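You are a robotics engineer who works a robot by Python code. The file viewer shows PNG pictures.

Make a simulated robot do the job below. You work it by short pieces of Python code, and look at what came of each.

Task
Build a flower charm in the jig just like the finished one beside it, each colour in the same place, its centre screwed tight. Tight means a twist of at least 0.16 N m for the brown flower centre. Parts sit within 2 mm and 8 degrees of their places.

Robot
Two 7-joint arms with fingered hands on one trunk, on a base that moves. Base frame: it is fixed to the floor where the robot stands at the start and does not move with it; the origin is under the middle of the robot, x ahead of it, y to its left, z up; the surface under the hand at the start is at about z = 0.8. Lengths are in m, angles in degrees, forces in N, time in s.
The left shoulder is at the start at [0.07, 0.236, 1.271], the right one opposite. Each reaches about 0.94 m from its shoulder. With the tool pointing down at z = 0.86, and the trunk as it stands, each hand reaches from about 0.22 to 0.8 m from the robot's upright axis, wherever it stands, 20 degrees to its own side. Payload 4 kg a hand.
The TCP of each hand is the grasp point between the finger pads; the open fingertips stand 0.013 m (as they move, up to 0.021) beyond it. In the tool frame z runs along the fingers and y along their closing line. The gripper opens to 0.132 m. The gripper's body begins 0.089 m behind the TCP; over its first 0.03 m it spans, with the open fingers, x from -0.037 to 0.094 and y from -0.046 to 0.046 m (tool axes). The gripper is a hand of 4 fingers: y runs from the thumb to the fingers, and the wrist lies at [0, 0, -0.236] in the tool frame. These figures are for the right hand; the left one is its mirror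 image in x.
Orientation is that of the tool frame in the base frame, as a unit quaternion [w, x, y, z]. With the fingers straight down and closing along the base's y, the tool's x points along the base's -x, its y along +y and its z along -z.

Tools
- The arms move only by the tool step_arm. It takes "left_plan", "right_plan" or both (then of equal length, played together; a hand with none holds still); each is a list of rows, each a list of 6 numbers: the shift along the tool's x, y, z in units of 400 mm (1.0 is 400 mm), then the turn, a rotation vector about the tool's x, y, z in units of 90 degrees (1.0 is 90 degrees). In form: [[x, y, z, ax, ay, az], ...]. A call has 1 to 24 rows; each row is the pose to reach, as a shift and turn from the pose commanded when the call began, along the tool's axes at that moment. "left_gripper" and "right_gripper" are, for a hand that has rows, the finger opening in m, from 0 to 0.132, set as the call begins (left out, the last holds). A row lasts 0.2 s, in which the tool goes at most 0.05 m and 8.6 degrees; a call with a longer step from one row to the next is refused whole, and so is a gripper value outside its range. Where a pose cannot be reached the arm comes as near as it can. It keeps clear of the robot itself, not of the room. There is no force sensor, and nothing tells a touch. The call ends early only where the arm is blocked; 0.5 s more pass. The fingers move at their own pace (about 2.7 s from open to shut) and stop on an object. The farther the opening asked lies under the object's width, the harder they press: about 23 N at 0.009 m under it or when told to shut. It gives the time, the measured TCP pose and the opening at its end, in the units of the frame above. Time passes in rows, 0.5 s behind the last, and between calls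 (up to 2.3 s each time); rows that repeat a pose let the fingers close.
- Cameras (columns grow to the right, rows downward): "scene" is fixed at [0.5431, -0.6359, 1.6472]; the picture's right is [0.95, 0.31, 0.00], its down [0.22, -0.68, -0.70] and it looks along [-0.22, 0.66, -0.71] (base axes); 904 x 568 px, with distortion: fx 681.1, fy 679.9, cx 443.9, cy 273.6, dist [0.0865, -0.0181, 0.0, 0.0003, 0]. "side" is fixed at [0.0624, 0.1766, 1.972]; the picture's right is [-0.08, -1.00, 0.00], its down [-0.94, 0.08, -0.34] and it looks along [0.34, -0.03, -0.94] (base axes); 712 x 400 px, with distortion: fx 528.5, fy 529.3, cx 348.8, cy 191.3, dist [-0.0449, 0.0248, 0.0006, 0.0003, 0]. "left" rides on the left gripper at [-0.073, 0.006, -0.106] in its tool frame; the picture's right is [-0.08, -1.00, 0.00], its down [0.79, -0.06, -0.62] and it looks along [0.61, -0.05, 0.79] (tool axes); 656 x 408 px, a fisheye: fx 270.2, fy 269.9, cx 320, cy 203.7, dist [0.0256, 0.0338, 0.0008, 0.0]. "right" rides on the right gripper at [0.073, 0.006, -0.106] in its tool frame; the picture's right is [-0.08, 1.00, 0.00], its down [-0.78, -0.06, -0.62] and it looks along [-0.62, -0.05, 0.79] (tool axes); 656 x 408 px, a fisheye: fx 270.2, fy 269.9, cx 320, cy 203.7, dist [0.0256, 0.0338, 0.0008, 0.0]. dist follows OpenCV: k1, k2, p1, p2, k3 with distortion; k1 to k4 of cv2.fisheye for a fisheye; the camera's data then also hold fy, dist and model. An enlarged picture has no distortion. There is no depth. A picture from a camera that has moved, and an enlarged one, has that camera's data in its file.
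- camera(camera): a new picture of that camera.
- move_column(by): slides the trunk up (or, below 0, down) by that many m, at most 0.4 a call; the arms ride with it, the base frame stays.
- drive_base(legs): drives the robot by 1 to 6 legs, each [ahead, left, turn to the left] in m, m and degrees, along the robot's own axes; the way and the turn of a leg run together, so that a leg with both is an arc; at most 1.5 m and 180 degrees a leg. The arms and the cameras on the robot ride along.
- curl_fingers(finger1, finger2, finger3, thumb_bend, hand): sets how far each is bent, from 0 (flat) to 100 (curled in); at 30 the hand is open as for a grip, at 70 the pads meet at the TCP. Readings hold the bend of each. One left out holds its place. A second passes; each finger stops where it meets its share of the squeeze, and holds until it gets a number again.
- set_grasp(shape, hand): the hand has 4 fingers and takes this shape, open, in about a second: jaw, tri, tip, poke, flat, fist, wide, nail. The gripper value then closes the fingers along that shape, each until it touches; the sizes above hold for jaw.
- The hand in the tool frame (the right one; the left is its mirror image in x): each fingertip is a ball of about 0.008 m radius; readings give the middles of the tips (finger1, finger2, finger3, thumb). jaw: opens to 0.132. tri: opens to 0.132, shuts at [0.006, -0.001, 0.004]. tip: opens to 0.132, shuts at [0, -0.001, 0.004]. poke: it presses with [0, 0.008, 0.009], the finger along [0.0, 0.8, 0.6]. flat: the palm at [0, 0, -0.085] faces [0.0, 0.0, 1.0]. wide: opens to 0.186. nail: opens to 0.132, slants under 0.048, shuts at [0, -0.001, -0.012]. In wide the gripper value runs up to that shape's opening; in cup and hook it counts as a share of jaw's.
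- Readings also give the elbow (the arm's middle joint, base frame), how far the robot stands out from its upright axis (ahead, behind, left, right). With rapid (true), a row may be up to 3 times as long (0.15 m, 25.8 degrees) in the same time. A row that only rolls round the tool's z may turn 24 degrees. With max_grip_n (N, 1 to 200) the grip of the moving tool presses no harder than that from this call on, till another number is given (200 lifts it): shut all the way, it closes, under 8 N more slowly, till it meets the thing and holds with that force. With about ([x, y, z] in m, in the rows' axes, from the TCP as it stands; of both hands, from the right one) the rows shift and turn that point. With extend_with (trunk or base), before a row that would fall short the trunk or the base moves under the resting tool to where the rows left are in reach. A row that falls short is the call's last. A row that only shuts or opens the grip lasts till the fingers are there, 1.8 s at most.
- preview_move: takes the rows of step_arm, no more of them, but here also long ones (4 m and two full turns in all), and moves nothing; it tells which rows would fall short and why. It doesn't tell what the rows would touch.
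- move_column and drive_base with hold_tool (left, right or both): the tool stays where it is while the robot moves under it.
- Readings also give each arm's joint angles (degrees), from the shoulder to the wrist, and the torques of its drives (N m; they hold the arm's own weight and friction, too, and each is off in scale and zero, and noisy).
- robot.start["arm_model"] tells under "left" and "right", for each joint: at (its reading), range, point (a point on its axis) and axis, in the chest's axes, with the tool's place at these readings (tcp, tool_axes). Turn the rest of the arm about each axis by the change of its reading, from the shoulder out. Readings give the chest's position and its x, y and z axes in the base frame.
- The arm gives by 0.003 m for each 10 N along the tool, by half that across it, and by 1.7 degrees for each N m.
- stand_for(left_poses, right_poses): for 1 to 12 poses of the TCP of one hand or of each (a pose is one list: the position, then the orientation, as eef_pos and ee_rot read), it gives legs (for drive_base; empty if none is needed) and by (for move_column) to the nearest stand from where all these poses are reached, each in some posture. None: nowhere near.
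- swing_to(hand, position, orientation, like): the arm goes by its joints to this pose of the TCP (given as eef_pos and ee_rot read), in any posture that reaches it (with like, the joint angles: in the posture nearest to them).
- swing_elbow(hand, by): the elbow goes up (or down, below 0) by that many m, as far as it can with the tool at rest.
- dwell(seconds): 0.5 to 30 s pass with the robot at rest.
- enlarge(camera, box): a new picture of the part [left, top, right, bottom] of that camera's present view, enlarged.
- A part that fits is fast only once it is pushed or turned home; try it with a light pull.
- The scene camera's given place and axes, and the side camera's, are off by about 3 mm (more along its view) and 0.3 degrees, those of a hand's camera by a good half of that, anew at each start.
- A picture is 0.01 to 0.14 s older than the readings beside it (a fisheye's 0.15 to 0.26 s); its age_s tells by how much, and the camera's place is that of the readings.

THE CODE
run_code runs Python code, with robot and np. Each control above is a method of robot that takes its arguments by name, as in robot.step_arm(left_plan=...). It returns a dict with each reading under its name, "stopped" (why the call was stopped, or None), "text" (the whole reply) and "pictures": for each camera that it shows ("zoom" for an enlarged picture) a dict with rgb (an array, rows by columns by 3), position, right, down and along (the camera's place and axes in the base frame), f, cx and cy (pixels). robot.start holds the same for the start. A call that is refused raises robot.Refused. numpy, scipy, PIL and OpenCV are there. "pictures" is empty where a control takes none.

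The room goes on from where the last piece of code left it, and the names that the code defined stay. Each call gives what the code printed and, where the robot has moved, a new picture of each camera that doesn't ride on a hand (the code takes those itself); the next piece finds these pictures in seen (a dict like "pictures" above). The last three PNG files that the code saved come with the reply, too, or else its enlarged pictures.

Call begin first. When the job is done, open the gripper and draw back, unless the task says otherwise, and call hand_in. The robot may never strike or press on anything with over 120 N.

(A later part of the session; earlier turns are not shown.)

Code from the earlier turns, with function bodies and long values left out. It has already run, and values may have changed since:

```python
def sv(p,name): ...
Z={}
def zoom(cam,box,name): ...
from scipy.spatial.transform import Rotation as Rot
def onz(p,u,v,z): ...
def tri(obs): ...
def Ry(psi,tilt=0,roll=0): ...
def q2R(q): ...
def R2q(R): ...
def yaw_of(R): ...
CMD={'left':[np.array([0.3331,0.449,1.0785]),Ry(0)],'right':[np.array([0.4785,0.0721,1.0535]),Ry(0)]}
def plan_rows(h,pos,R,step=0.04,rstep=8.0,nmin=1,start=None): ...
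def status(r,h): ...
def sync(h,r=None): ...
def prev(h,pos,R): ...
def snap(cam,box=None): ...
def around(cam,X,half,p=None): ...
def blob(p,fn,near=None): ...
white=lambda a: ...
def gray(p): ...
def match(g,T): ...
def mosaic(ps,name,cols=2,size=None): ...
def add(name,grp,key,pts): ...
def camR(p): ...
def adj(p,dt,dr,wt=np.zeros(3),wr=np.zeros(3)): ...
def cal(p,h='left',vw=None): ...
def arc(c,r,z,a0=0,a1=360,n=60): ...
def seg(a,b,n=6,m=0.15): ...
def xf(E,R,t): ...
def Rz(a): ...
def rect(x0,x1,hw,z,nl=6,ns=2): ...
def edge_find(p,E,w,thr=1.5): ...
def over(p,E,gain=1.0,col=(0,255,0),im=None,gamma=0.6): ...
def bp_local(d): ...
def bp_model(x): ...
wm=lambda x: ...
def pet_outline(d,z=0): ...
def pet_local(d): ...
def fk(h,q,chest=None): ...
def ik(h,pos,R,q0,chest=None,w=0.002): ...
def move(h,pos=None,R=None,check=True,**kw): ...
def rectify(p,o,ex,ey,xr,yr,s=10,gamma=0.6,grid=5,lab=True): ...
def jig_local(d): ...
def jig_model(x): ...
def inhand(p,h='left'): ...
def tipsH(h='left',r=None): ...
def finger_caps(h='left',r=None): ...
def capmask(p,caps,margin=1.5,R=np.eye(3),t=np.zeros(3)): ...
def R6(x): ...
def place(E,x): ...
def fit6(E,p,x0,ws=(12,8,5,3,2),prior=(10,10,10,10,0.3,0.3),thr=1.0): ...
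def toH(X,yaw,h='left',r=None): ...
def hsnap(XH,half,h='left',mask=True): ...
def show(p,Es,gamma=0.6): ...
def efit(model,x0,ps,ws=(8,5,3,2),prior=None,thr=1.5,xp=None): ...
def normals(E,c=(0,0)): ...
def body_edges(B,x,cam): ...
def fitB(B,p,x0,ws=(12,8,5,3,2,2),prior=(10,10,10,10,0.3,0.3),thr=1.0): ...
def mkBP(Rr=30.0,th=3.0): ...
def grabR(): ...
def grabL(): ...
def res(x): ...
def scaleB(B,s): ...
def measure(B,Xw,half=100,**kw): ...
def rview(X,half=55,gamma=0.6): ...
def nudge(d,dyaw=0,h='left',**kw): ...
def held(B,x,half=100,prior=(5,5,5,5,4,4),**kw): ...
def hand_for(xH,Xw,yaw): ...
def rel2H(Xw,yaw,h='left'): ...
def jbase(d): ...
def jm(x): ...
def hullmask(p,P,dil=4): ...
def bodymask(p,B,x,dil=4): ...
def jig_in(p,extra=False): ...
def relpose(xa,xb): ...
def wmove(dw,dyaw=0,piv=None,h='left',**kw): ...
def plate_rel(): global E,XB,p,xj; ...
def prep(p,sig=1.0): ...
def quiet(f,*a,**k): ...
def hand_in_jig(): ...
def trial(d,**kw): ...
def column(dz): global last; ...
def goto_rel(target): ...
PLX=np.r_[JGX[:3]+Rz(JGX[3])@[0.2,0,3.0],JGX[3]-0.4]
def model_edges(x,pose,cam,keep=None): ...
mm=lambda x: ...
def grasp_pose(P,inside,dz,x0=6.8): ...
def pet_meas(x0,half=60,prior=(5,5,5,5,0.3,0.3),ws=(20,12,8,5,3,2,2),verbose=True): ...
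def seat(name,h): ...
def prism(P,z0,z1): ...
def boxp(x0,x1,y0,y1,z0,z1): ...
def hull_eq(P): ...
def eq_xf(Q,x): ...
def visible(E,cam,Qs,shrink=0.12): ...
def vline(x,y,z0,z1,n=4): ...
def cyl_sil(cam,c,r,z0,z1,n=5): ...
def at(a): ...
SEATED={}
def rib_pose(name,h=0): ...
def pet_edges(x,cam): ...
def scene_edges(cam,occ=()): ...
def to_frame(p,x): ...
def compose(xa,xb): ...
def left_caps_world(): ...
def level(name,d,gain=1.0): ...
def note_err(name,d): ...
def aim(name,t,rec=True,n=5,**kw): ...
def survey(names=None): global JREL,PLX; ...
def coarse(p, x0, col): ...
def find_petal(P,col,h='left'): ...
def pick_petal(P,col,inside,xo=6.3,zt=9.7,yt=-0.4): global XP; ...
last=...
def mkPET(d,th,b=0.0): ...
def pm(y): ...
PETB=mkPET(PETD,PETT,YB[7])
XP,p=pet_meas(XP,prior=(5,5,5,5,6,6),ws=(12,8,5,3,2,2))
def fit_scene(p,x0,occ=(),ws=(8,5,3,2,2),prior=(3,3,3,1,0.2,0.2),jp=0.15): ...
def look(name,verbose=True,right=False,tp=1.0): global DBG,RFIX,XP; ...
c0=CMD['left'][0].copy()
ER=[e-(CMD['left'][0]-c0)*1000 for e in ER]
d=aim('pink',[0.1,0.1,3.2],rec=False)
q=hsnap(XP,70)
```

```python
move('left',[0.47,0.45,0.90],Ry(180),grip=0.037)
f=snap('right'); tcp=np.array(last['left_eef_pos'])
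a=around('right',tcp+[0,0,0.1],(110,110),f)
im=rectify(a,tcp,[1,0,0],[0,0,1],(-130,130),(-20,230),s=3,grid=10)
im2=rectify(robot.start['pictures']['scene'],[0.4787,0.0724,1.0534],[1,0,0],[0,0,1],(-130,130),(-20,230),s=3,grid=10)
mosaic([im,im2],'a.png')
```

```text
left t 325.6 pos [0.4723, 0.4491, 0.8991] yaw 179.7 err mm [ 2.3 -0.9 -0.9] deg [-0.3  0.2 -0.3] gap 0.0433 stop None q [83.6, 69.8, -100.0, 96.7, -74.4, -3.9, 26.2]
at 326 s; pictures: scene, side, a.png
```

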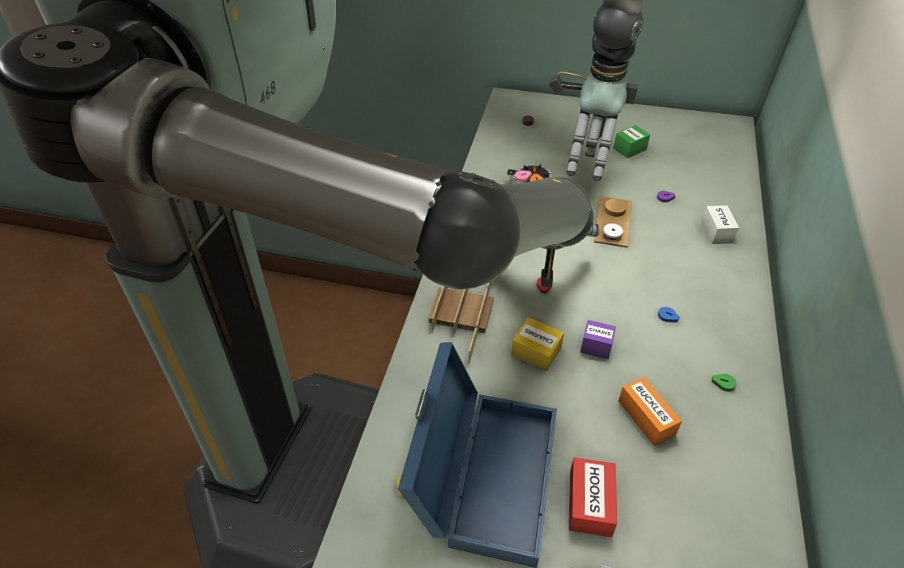

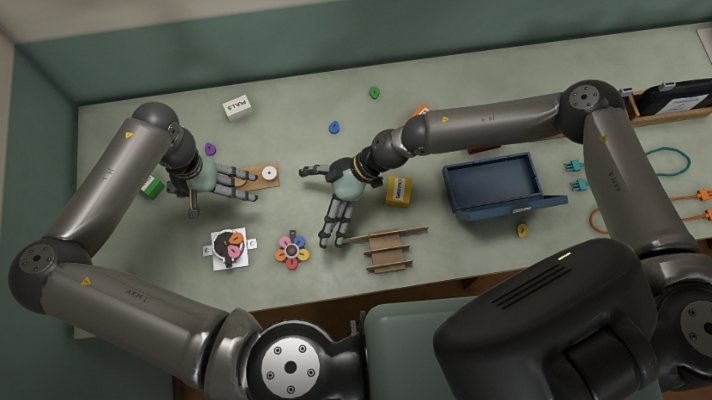

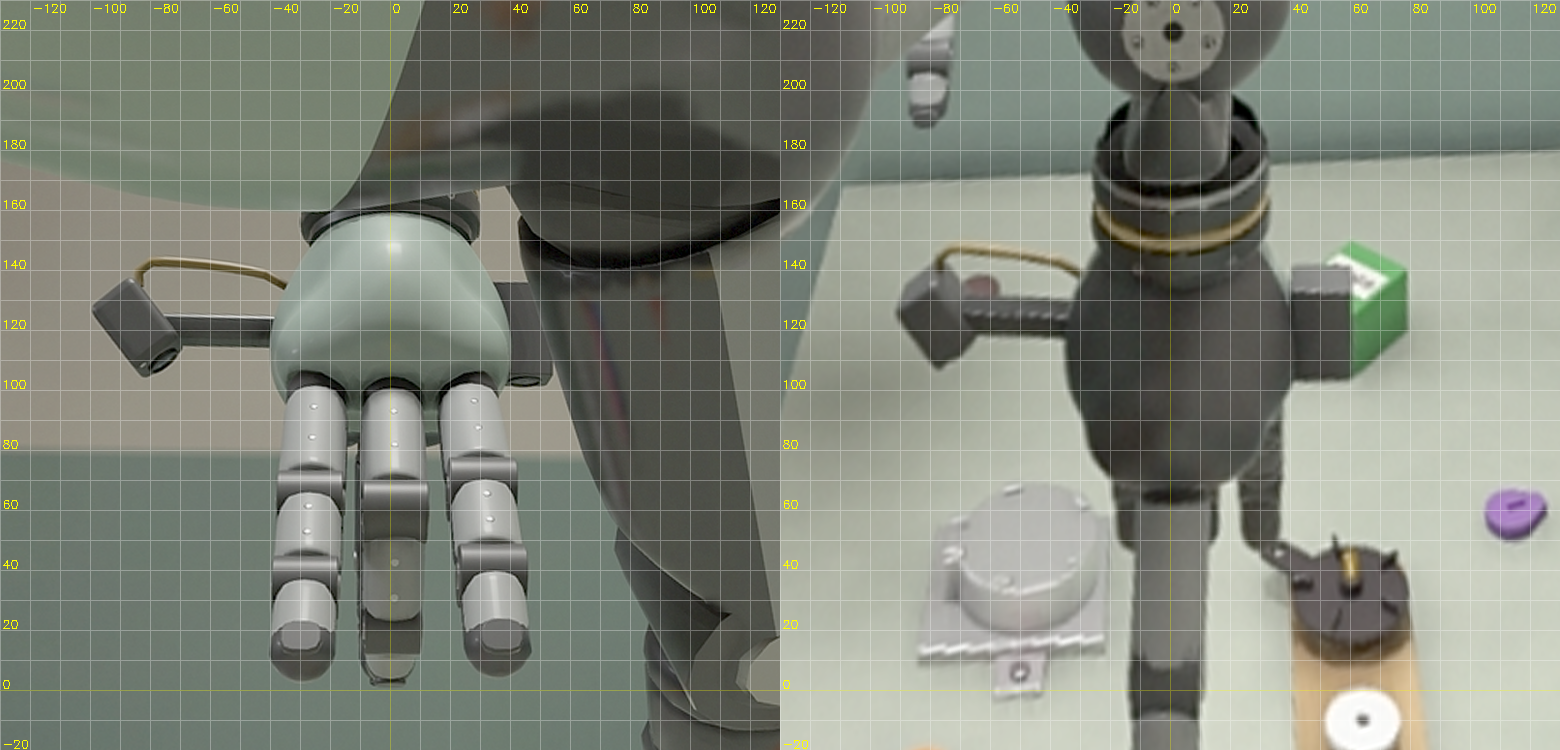

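```python
for u,v in [(500,271),(522,268),(545,264)]: print('edge',onz(seen['side'],u,v,0.806))
zoom('side',[480,200,570,290],'b.png')
move('right',[0.45,0.10,0.98],Ry(95,-30))
move('right',[0.48,0.02,0.98],Ry(60,0))
r=robot.set_grasp(shape='poke',hand='right'); last=r; print(r['right_fingertips'],r['right_bend'])
tcp=np.array(last['right_eef_pos']); a=around('scene',tcp+[0,0,0.03],60)
sv(a,'a.png')
for th in (25,30,35):
    for z in (0.81,0.9):
        q,e=ik('right',np.array([0.345,-0.247,z]),Ry(5,-th),np.array([60,40,-80,130,-40,0,90.])); print(th,z,np.round(q),round(e,2),np.round(fk('right',q)[2][[3,4,5]],2).tolist())
print(prev('right',[0.345,-0.247,0.82],Ry(5,-30)))
```

```text
edge [ 0.2697 -0.179   0.806 ]
edge [ 0.2722 -0.2297  0.806 ]
edge [ 0.2768 -0.2834  0.806 ]
right t 326.9 pos [0.4496, 0.0948, 0.9777] yaw 94.9 err mm [-0.4 -5.2 -2.3] deg [ 0.2  0.4 -0. ] gap 0.1321 stop None q [102.1, 17.2, -118.5, 107.6, -32.7, 6.6, -3.7]
right t 328.7 pos [0.4793, 0.0153, 0.9798] yaw 59.8 err mm [-0.7 -4.7 -0.2] deg [-0.   0.3 -0.2] gap 0.1321 stop None q [108.8, 4.6, -118.5, 98.4, -60.7, 14.8, 33.0]
[[0.0234, 0.0096, -0.0327], [0.0002, 0.0082, -0.0315], [-0.0225, 0.0101, -0.0315], [0.0004, 0.0024, 0.0049]] [81.0, 81.0, 81.0, 34.0]
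25 0.81 [  50.   69. -107.  132.  -17.  -58.   16.] 0.0 [[0.18, -0.55, 1.22], [0.25, -0.32, 1.07], [0.25, -0.26, 1.02]]
25 0.9 [ 10.  61. -35. 144. -84. -56.  51.] 3.21 [[0.13, -0.53, 1.14], [0.28, -0.3, 1.17], [0.25, -0.26, 1.11]]
30 0.81 [  45.   70. -113.  132.   12.  -58.   -7.] 0.0 [[0.17, -0.55, 1.21], [0.21, -0.33, 1.05], [0.23, -0.26, 1.01]]
30 0.9 [-21.  35.   4. 144. -84. -63.  16.] 6.9 [[-0.0, -0.44, 1.04], [0.24, -0.33, 1.14], [0.23, -0.26, 1.1]]
35 0.81 [  35.   69. -111.  131.   36.  -55.  -28.] 0.0 [[0.15, -0.55, 1.19], [0.16, -0.32, 1.02], [0.21, -0.26, 1.0]]
35 0.9 [  74.   71. -147.  144.   38.  -61.  -23.] 10.86 [[0.19, -0.56, 1.26], [0.17, -0.33, 1.1], [0.21, -0.26, 1.08]]
every row is in reach
right fingertips at the last pose, as now bent (base frame): [[0.309, -0.245, 0.835], [0.33, -0.244, 0.846], [0.349, -0.241, 0.858], [0.348, -0.248, 0.816]]
at 330 s; pictures: scene, side, b.png, a.png
```

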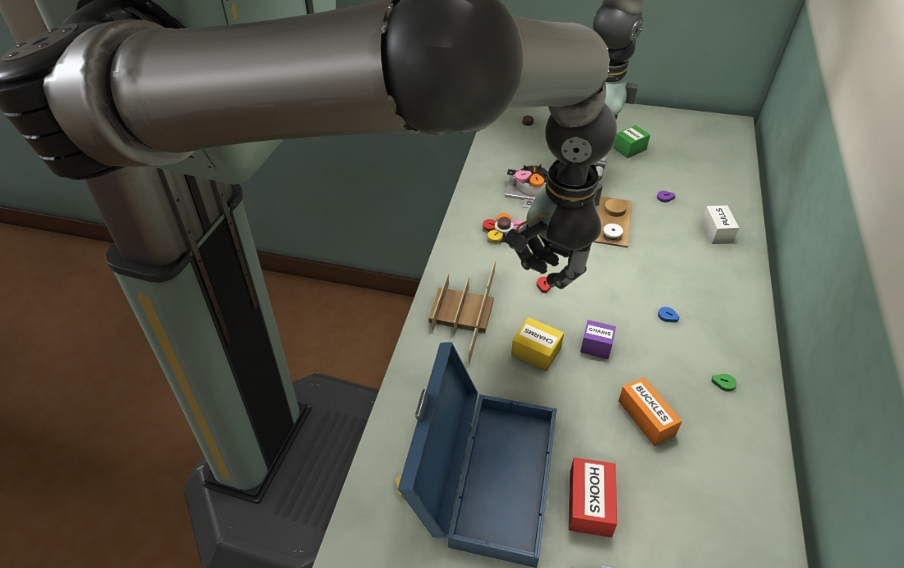

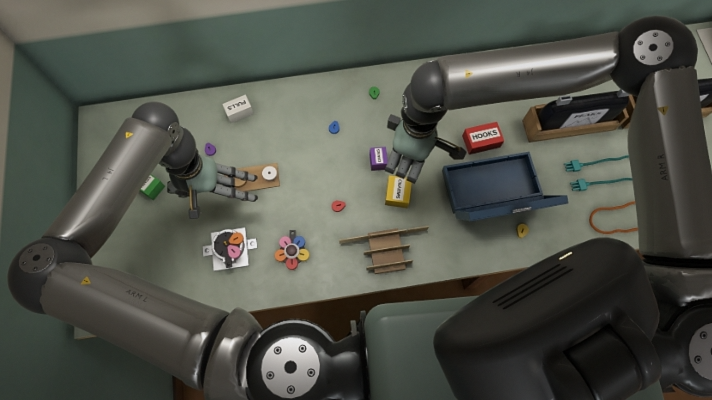

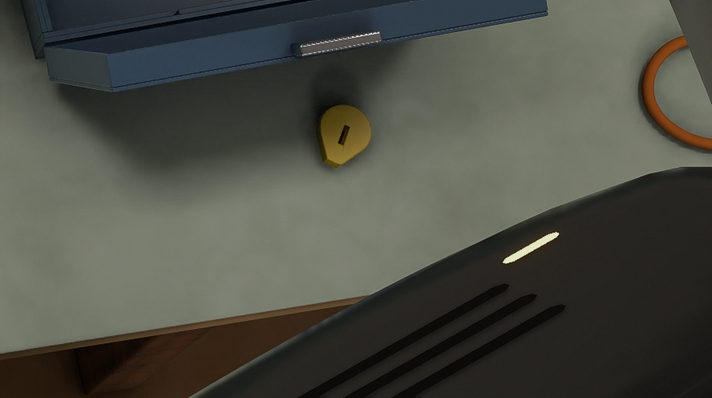

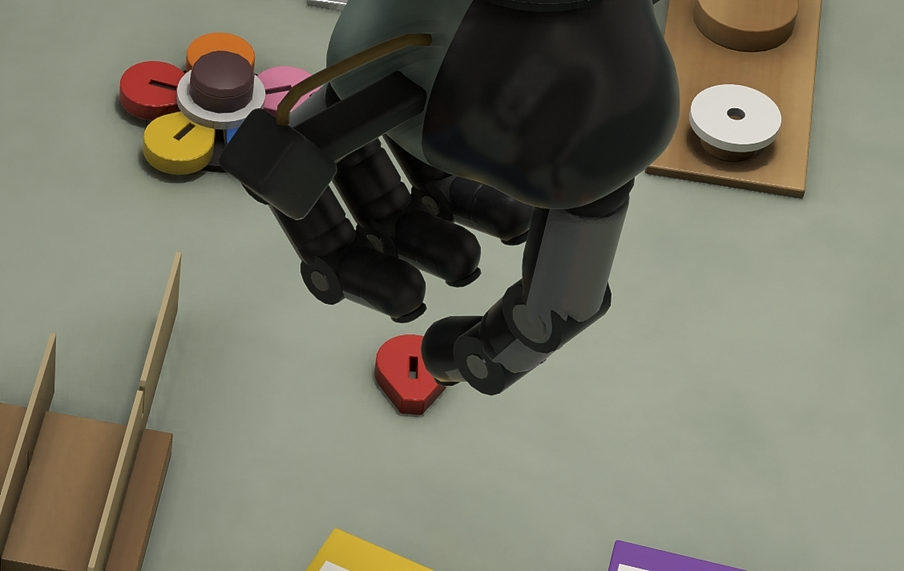

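```python
print(last['chest position'],last['trunk travel left (down, up)'])
r=robot.move_column(by=0.13); last=r; print(r['stopped'],r['chest position']); sync('left'); sync('right')
print(CMD['left'][0],CMD['right'][0])
Rl=Ry(95,0,30)
way=[([0.42,-0.06,1.06],Ry(95,0,10)),([0.34,-0.12,1.03],Ry(95,0,20)),([0.32,-0.247,0.98],Ry(95,0,25)),([0.32,-0.247,0.88],Rl),([0.355,-0.247,0.82],Rl),([0.305,-0.26,0.82],Rl)]
def prev_path(h,way):
    p0,Rc=CMD[h]; rows=[]; n=max(1,24//len(way)); a,Ra=p0,Rc
    for pos,R in way:
        for i in range(1,n+1):
            P=a+(np.array(pos)-a)*i/n; Rr=Ra@Rot.from_rotvec(Rot.from_matrix(Ra.T@R).as_rotvec()*i/n).as_matrix()
            rows.append(list(map(float,np.r_[Rc.T@(P-p0)/0.4,Rot.from_matrix(Rc.T@Rr).as_rotvec(degrees=True)/90])))
        a,Ra=np.array(pos),R
    return robot.preview_move(**{h+'_plan':rows})['text']
print(prev_path('right',way))
q=np.array(last['right_joint angles'])
for pos,R in way:
    q,e=ik('right',np.array(pos),R,q); print(pos,np.round(q),round(e,2),np.round(fk('right',q)[2][[3,4,5]],2).tolist())
```

```text
[0.0045, 0.0017, 1.3193] [-0.796, 0.144]
None [0.0053, 0.0039, 1.4454]
[0.4702 0.4497 1.0295] [0.4821 0.0172 1.1081]
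every row is in reach
right fingertips at the last pose, as now bent (base frame): [[0.281, -0.287, 0.843], [0.279, -0.264, 0.843], [0.277, -0.241, 0.843], [0.307, -0.262, 0.817]]
[0.42, -0.06, 1.06] [ 111.   12. -129.  123.  -53.  -10.    9.] 0.0 [[0.4, -0.28, 1.55], [0.38, -0.06, 1.37], [0.38, -0.06, 1.29]]
[0.34, -0.12, 1.03] [ 105.    8. -138.  141.  -57.  -40.   28.] 0.0 [[0.41, -0.26, 1.51], [0.28, -0.1, 1.32], [0.26, -0.13, 1.25]]
[0.32, -0.247, 0.98] [  87.   65. -147.  141.  -13.  -60.  -61.] 0.0 [[0.23, -0.54, 1.41], [0.24, -0.31, 1.24], [0.22, -0.26, 1.19]]
[0.32, -0.247, 0.88] [  62.   55. -147.  124.   35.  -57.  -96.] 0.0 [[0.25, -0.51, 1.32], [0.18, -0.32, 1.12], [0.2, -0.26, 1.08]]
[0.355, -0.247, 0.82] [  58.   50. -140.  110.   23.  -52.  -83.] 0.0 [[0.26, -0.49, 1.3], [0.23, -0.32, 1.07], [0.24, -0.26, 1.02]]
[0.305, -0.26, 0.82] [  54.   50. -146.  112.   39.  -52.  -93.] 0.0 [[0.25, -0.49, 1.29], [0.17, -0.33, 1.06], [0.19, -0.27, 1.02]]
at 333 s; pictures: scene, side
```

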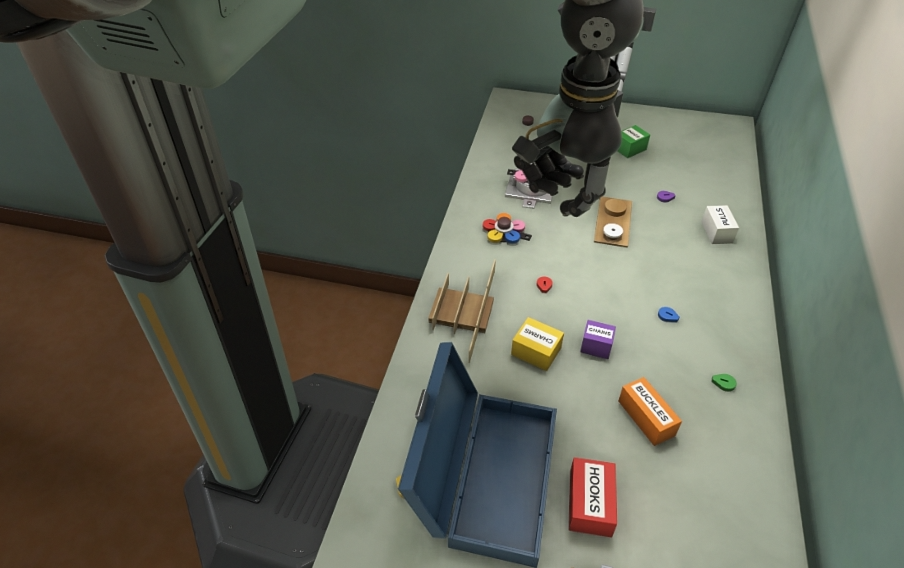

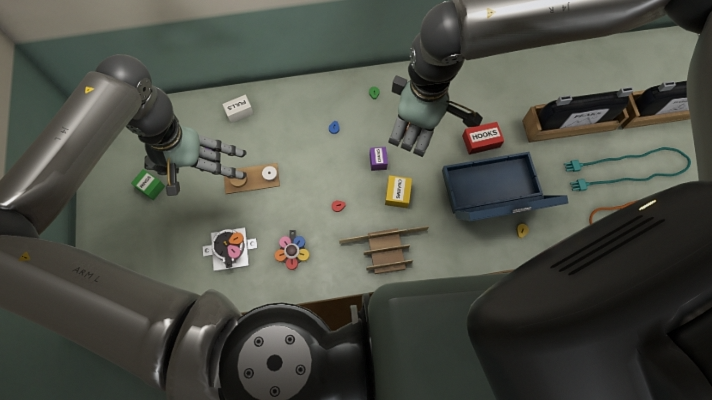

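```python
for pos,R in way[:3]: move('right',pos,R,step=0.02,rstep=5)
move('right',[0.312,-0.247,0.86],Rl,step=0.012,rstep=3,hold=3)
zoom('scene',[300,330,500,550],'a.png')
f=snap('right'); z=around('right',[0.358,-0.247,0.81],60,f); mosaic([f,z],'b.png')
```

```text
right t 334.6 pos [0.4193, -0.0618, 1.0602] yaw 94.9 err mm [-0.7 -1.8  0.2] deg [-0.1 -0.1 -0.1] gap 0.0 stop None q [110.1, 12.3, -127.6, 123.7, -53.8, -10.4, 9.8]
right t 337.0 pos [0.3409, -0.1229, 1.0272] yaw 95.0 err mm [ 0.9 -2.9 -2.8] deg [ 0.  -0.5  0. ] gap 0.0 stop None q [96.2, 16.1, -129.9, 141.0, -69.0, -43.3, 26.5]
right t 339.6 pos [0.3186, -0.2478, 0.9805] yaw 95.1 err mm [-1.4 -0.8  0.5] deg [ 0.1 -0.3  0.1] gap 0.0 stop None q [69.1, 73.2, -126.0, 142.1, -17.6, -60.9, -68.9]
right t 343.1 pos [0.313, -0.2496, 0.8597] yaw 95.0 err mm [ 1.  -2.6 -0.3] deg [ 0.2 -0.   0.1] gap 0.0 stop None q [38.8, 61.3, -121.7, 120.0, 33.7, -52.4, -107.6]
at 343 s; pictures: scene, side, a.png, b.png
```

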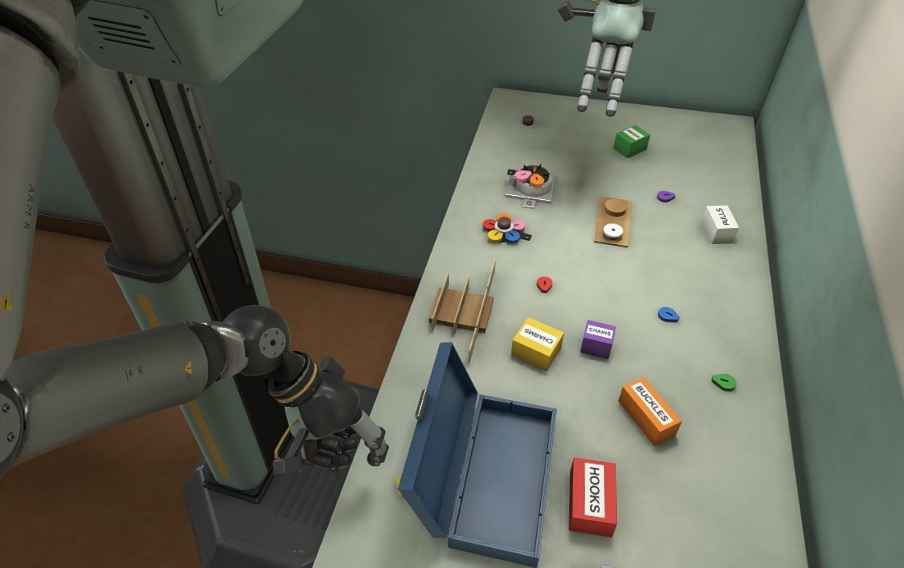

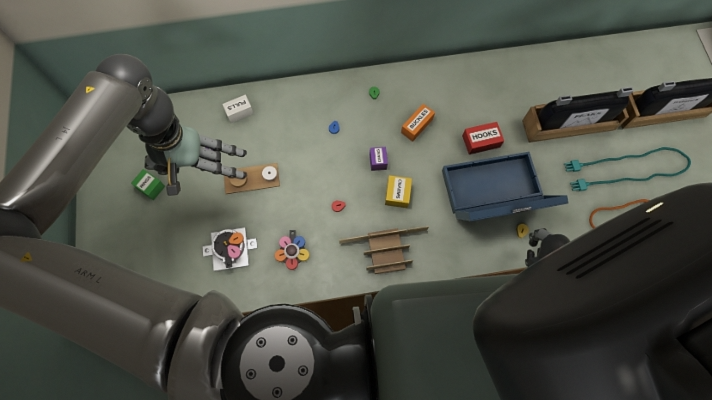

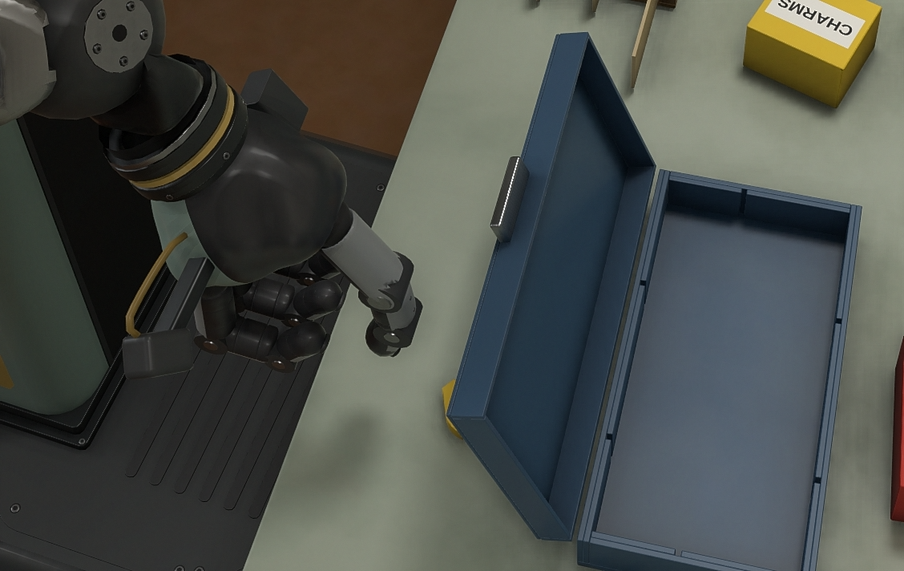

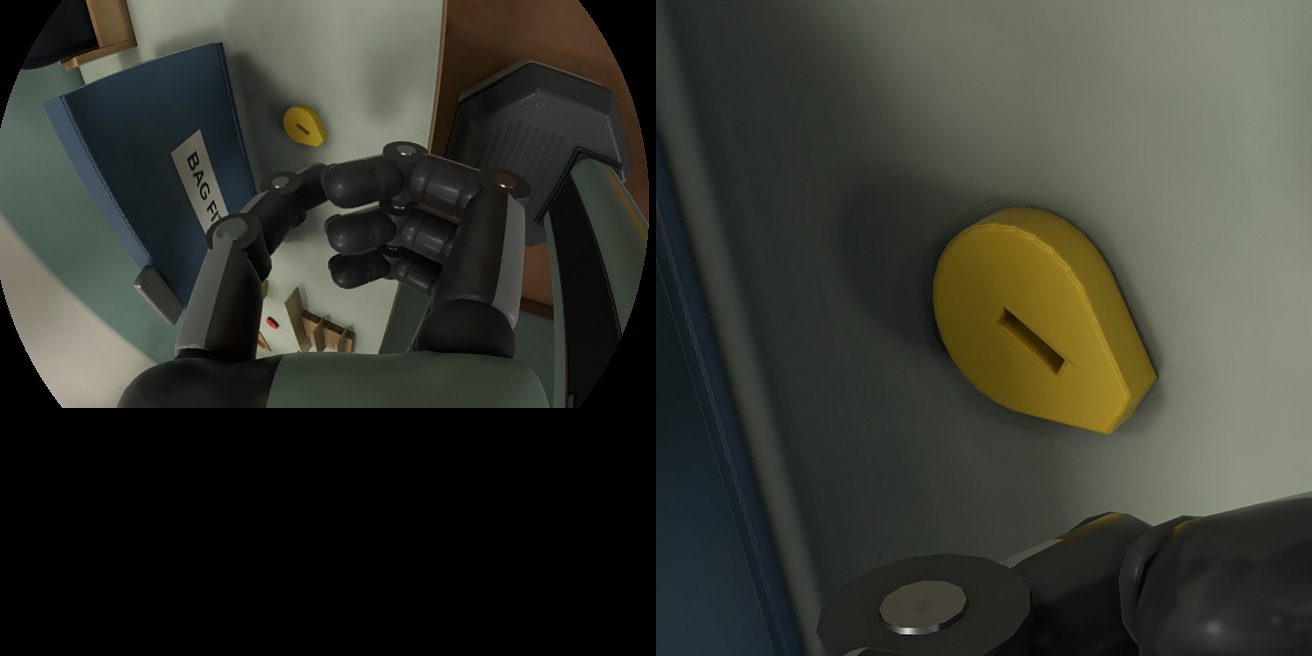

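```python
def find_w(col,P,half=60,cam='right'):
    z=around(cam,np.array(P[:3])*1e-3,half); z=cal(z,cam); x1,iou=coarse(z,np.r_[P,0,0],col); x,info=fitB(PETB,z,x1,ws=(12,8,5,3,2,2),prior=(5,5,5,5,0.3,0.3)); print(col,'iou %.2f'%iou,np.round(x,1),info['inl'],info['n']); return x,z
YL,z=find_w('yellow',[358,-247,808,-26])
print('lid near top back',onz(f,62,96,0.927),'near bottom back',onz(f,222,44,0.821))
print('edge',onz(f,441,60,0.801),onz(f,431,140,0.801),onz(f,400,290,0.801))
a=Z['a.png']; im=rectify(a,last['right_eef_pos'],[1,0,0],[0,0,1],(-100,80),(-60,140),s=3.2,grid=10)
mosaic([over(z,body_edges(PETB,YL,z['position'])),im],'a.png'); print(last['right_fingertips'])
```

```text
yellow iou 0.94 [ 355.7 -248.1  805.4  -29.7    0.1   -0. ] 77 88
lid near top back [ 0.3796 -0.3128  0.927 ] near bottom back [ 0.4064 -0.3081  0.821 ]
edge [ 0.2747 -0.3061  0.801 ] [ 0.2715 -0.2609  0.801 ] [ 0.2598 -0.1125  0.801 ]
[[0.0231, 0.0111, -0.0326], [-0.0001, 0.0109, -0.0328], [-0.0235, 0.0111, -0.0326], [-0.0004, -0.0002, 0.0031]]
at 343 s; pictures: a.png
```

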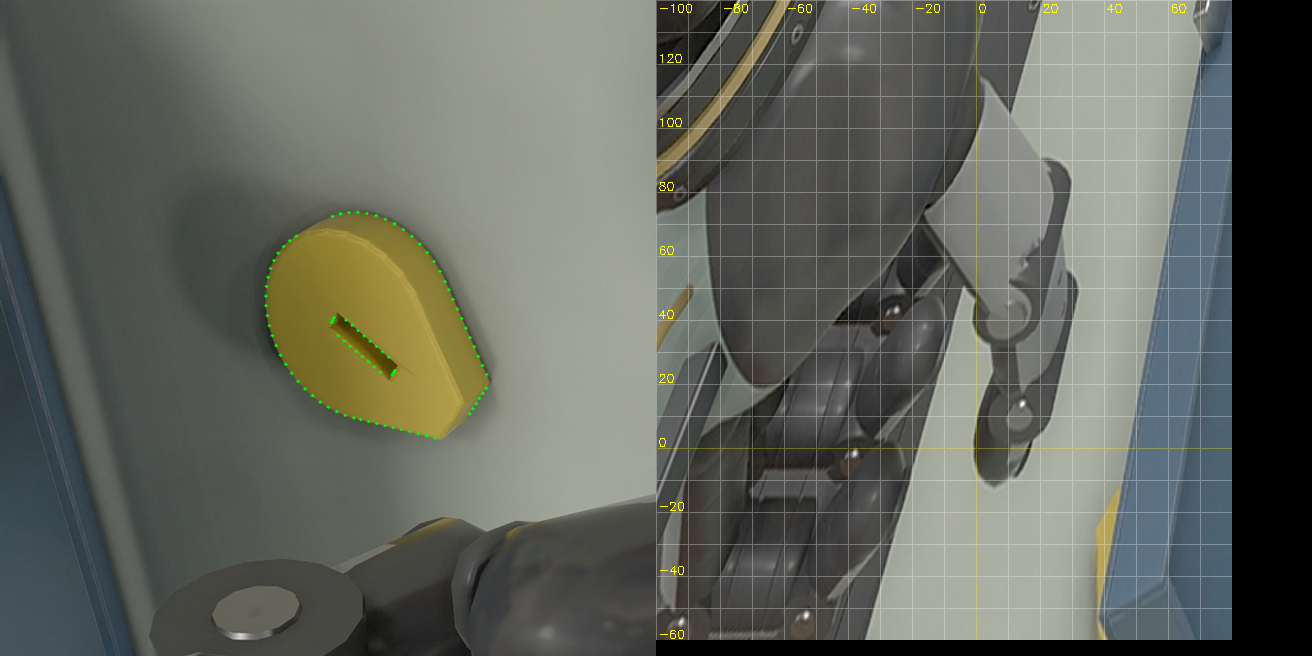

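```python
move('right',[0.325,-0.246,0.835],step=0.008,hold=2,verbose=False)
move('right',[0.352,-0.246,0.829],step=0.005,hold=3); print(last['right_fingertips'][3],last['right_joint torques'])
ims=[around('right',[0.355,-0.247,0.812],70)]
for z_ in (0.824,0.821,0.819):
    move('right',[0.352,-0.246,z_],step=0.002,hold=3); print(last['right_fingertips'][3],last['right_joint torques'],last['right_bend'])
    ims.append(around('right',[0.355,-0.247,0.812],70))
mosaic([np.rot90((255*(q['rgb']/255.)**0.6).astype(np.uint8),2) for q in ims],'a.png')
zoom('scene',[320,400,470,540],'b.png')
```

```text
right t 346.3 pos [0.3533, -0.2487, 0.83] yaw 95.0 err mm [ 1.3 -2.7  1. ] deg [ 0.2 -0.   0.1] gap 0.0 stop None q [40.1, 58.2, -116.6, 112.3, 20.9, -49.8, -97.1]
[-0.0004, -0.0002, 0.0031] [6.82, 5.92, 6.59, 2.63, 0.56, -0.09, 0.21]
right t 347.6 pos [0.3537, -0.2488, 0.8246] yaw 95.0 err mm [ 1.7 -2.8  0.6] deg [ 0.2 -0.   0.1] gap 0.0 stop None q [39.6, 57.5, -116.6, 111.2, 21.2, -49.6, -97.1]
[-0.0004, -0.0002, 0.0031] [6.89, 5.48, 6.68, 2.47, 0.58, -0.08, 0.19] [80.0, 80.0, 80.0, 34.0]
right t 348.7 pos [0.3521, -0.2489, 0.8238] yaw 95.0 err mm [ 0.1 -2.9  2.8] deg [ 0.2 -0.   0.1] gap 0.0 stop None q [39.4, 57.2, -116.6, 110.7, 21.3, -49.4, -97.0]
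[-0.0004, -0.0002, 0.0031] [7.01, 5.82, 6.55, 2.49, 0.56, -0.04, 0.22] [80.0, 80.0, 80.0, 34.0]
right t 349.8 pos [0.3518, -0.249, 0.8233] yaw 95.0 err mm [-0.2 -3.   4.3] deg [ 0.1 -0.1  0.1] gap 0.0 stop None q [39.3, 57.1, -116.7, 110.5, 21.8, -49.3, -97.1]
[-0.0004, -0.0002, 0.0031] [5.58, 5.33, 4.75, 1.46, 0.1, 0.06, 0.23] [80.0, 80.0, 80.0, 34.0]
at 350 s; pictures: scene, side, a.png, b.png
```

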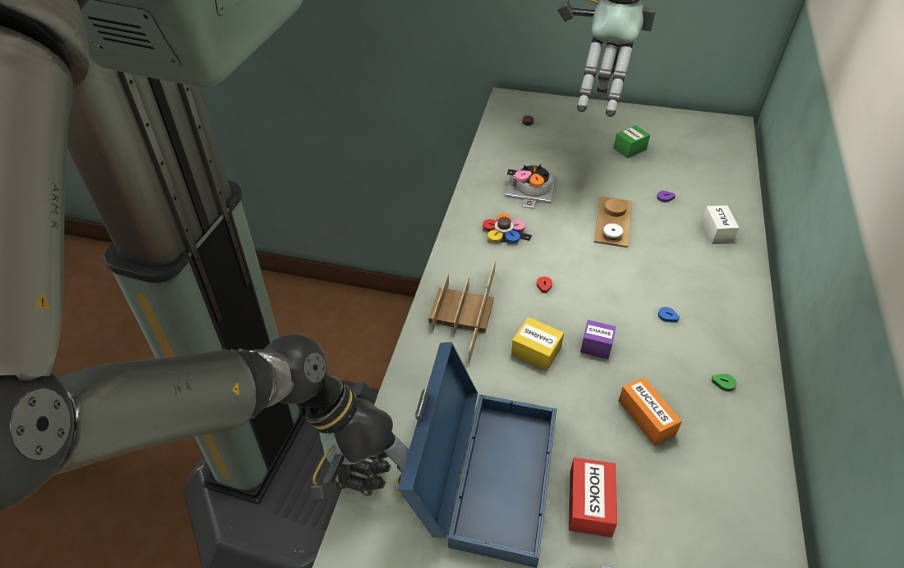

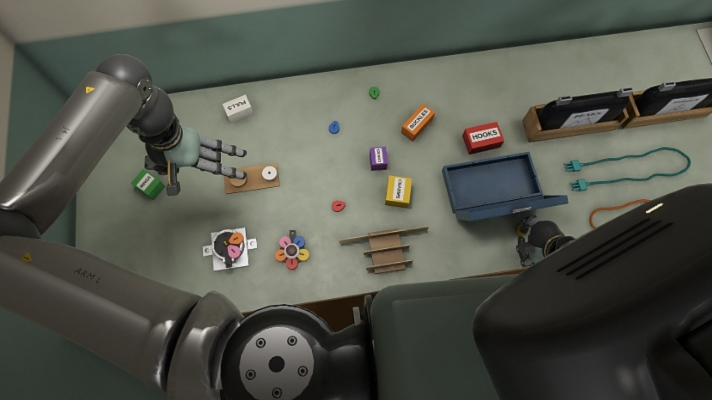

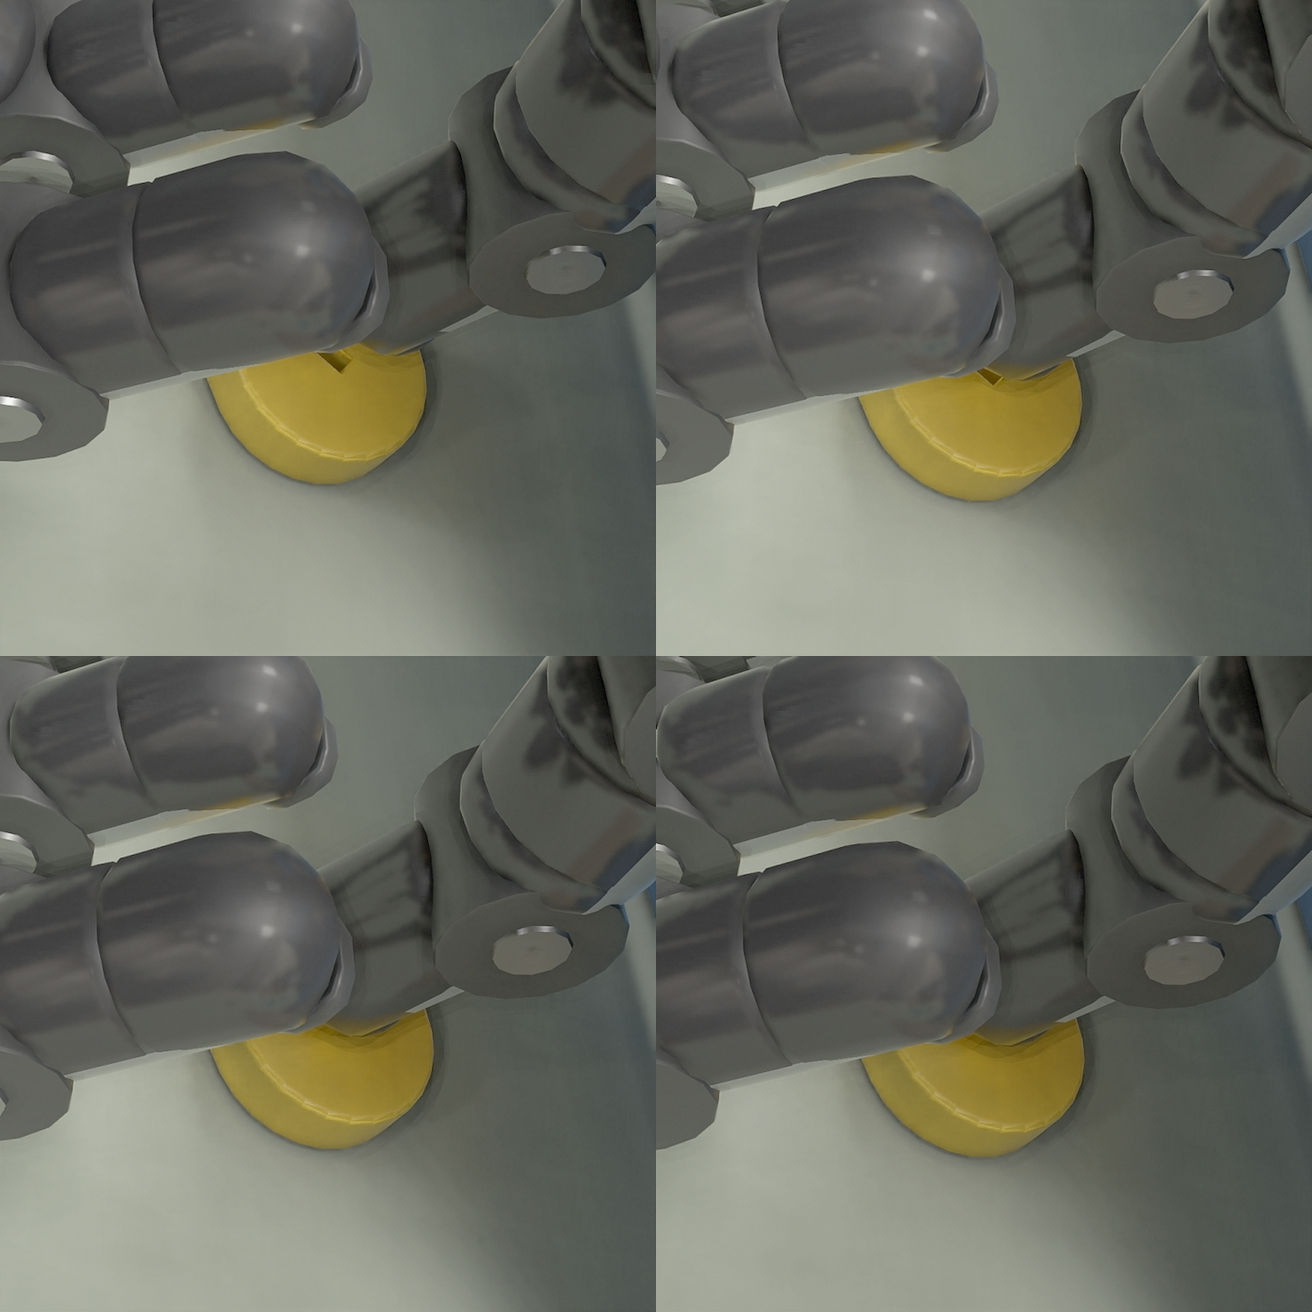

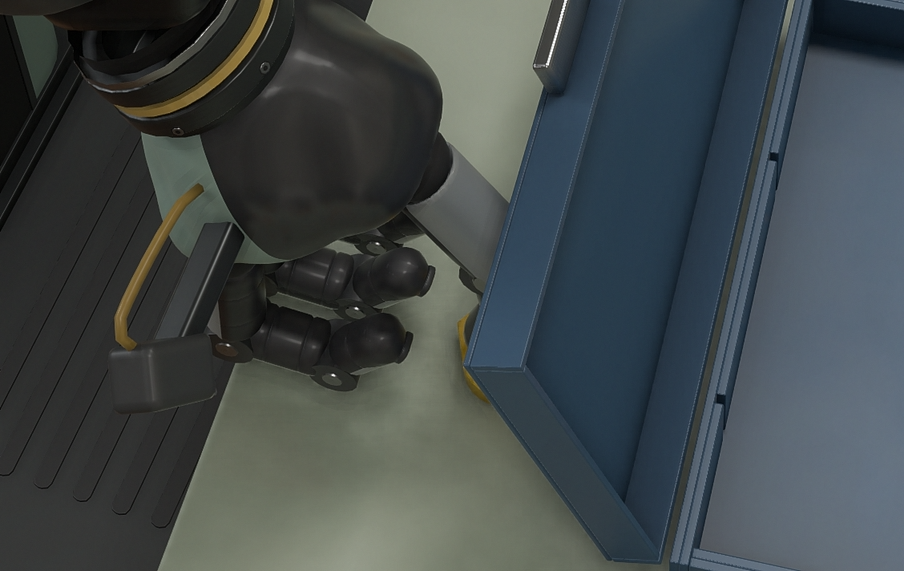

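```python
move('right',[0.337,-0.249,0.8195],step=0.002,hold=3); print(last['right_fingertips'][3],last['right_joint torques'],last['right_bend'])
q=around('right',[0.34,-0.25,0.812],70); s=zoom('scene',[320,400,470,540],'b.png')
mosaic([np.rot90((255*(q['rgb']/255.)**0.6).astype(np.uint8),2),s],'a.png')
```

```text
right t 352.5 pos [0.3379, -0.2509, 0.8221] yaw 94.9 err mm [ 0.9 -1.9  2.6] deg [ 0.3 -0.3 -0.1] gap 0.0 stop None q [38.1, 57.6, -118.1, 111.4, 26.0, -49.3, -100.0]
[-0.0003, 0.0008, 0.0042] [4.88, 5.98, 3.94, 1.36, 0.01, -0.23, 0.21] [80.0, 80.0, 80.0, 34.0]
at 352 s; pictures: scene, side, b.png, a.png
```

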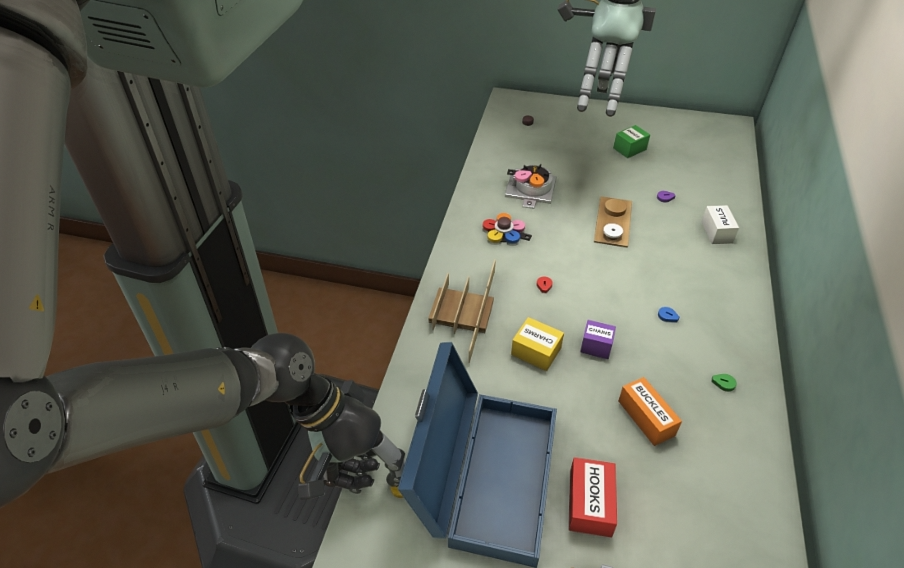

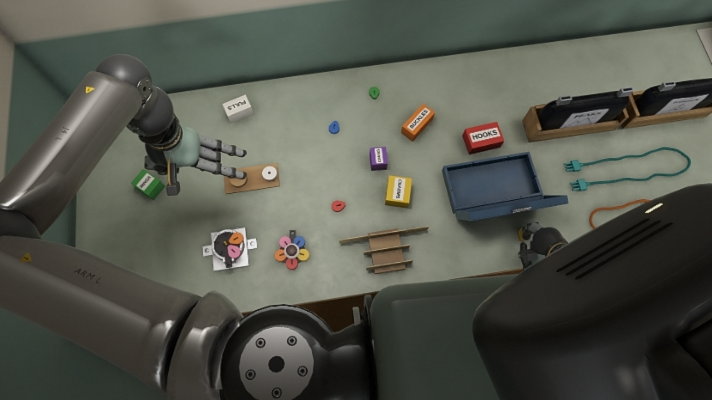

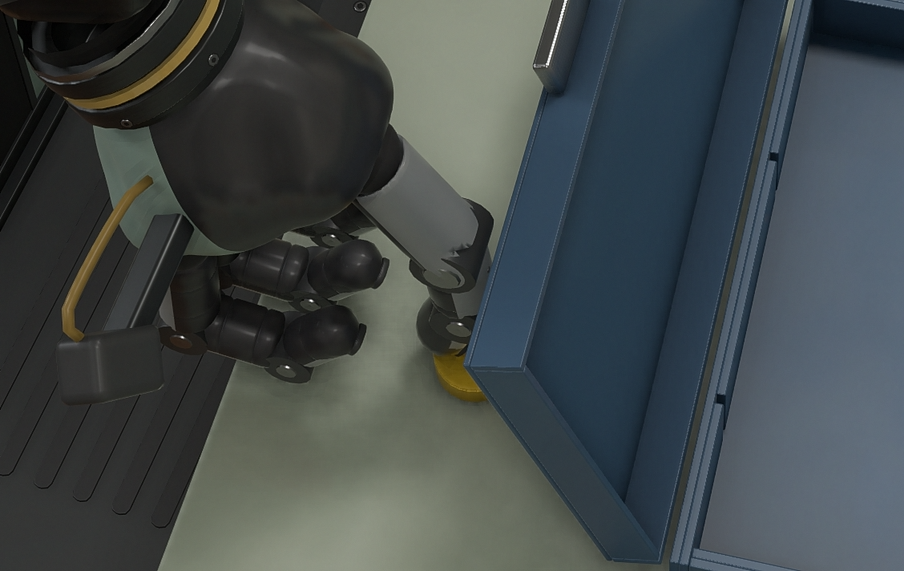

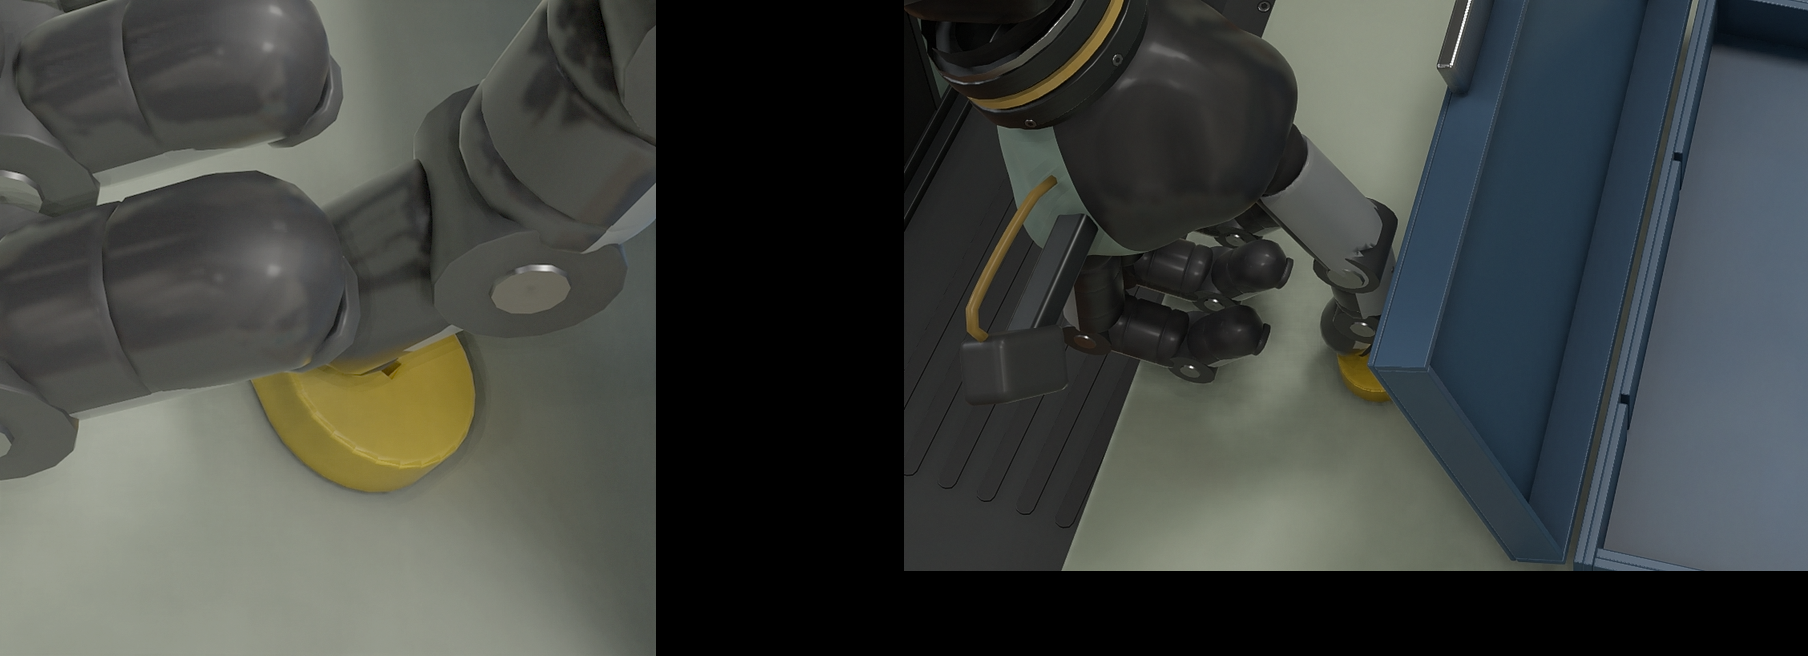

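```python
def relook(P):
    move('right',CMD['right'][0]+[0,0,0.012],step=0.004,verbose=False)
    move('right',[min(0.325,P[0]*1e-3-0.01),P[1]*1e-3,0.86],step=0.01,hold=3,verbose=False)
    return find_w('yellow',P)
def drag(P,L,dy=0,z=0.8183):
    c=(P[:3]+Rz(P[3])@[3.5,0,0])*1e-3; s=np.array([c[0]+0.001,c[1]+0.003,0.83])
    move('right',[min(CMD['right'][0][0],s[0]),s[1],0.836],step=0.008,verbose=False); move('right',s,step=0.005,hold=2,verbose=False)
    move('right',[s[0],s[1],z],step=0.002,hold=3); print(last['right_joint torques'])
    move('right',[s[0]-L,s[1]+dy,z],step=0.0015,hold=3); print(last['right_joint torques'])
    return around('right',[s[0]-L,s[1],0.812],70)
YL,z=relook(np.array([347,-249,805.4,-30]))
q=drag(YL[:4],0.02); YL,z=relook(YL[:4]+[-15,0,0,0])
mosaic([np.rot90((255*(q['rgb']/255.)**0.6).astype(np.uint8),2),over(z,body_edges(PETB,YL,z['position']))],'a.png')
```

```text
yellow iou 0.98 [ 346.1 -248.8  806.1  -28.4    0.1   -0.1] 81 88
right t 359.8 pos [0.3502, -0.2497, 0.8211] yaw 94.9 err mm [ 0.  -2.2  2.8] deg [ 0.1 -0.1 -0.1] gap 0.0 stop None q [39.4, 57.4, -117.2, 110.9, 22.4, -49.2, -97.5]
[5.55, 5.73, 4.72, 1.32, 0.13, -0.15, 0.21]
right t 363.3 pos [0.3331, -0.2481, 0.8223] yaw 94.8 err mm [ 2.9 -0.6  4. ] deg [ 0.2 -0.4 -0.2] gap 0.0 stop None q [37.7, 57.4, -119.0, 111.8, 28.2, -49.6, -101.3]
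[3.36, 5.31, 1.43, 1.18, -0.52, -0.17, 0.24]
yellow iou 0.91 [ 329.1 -249.5  805.8  -30.1   -0.    -0. ] 79 81
at 366 s; pictures: scene, side, a.png
```

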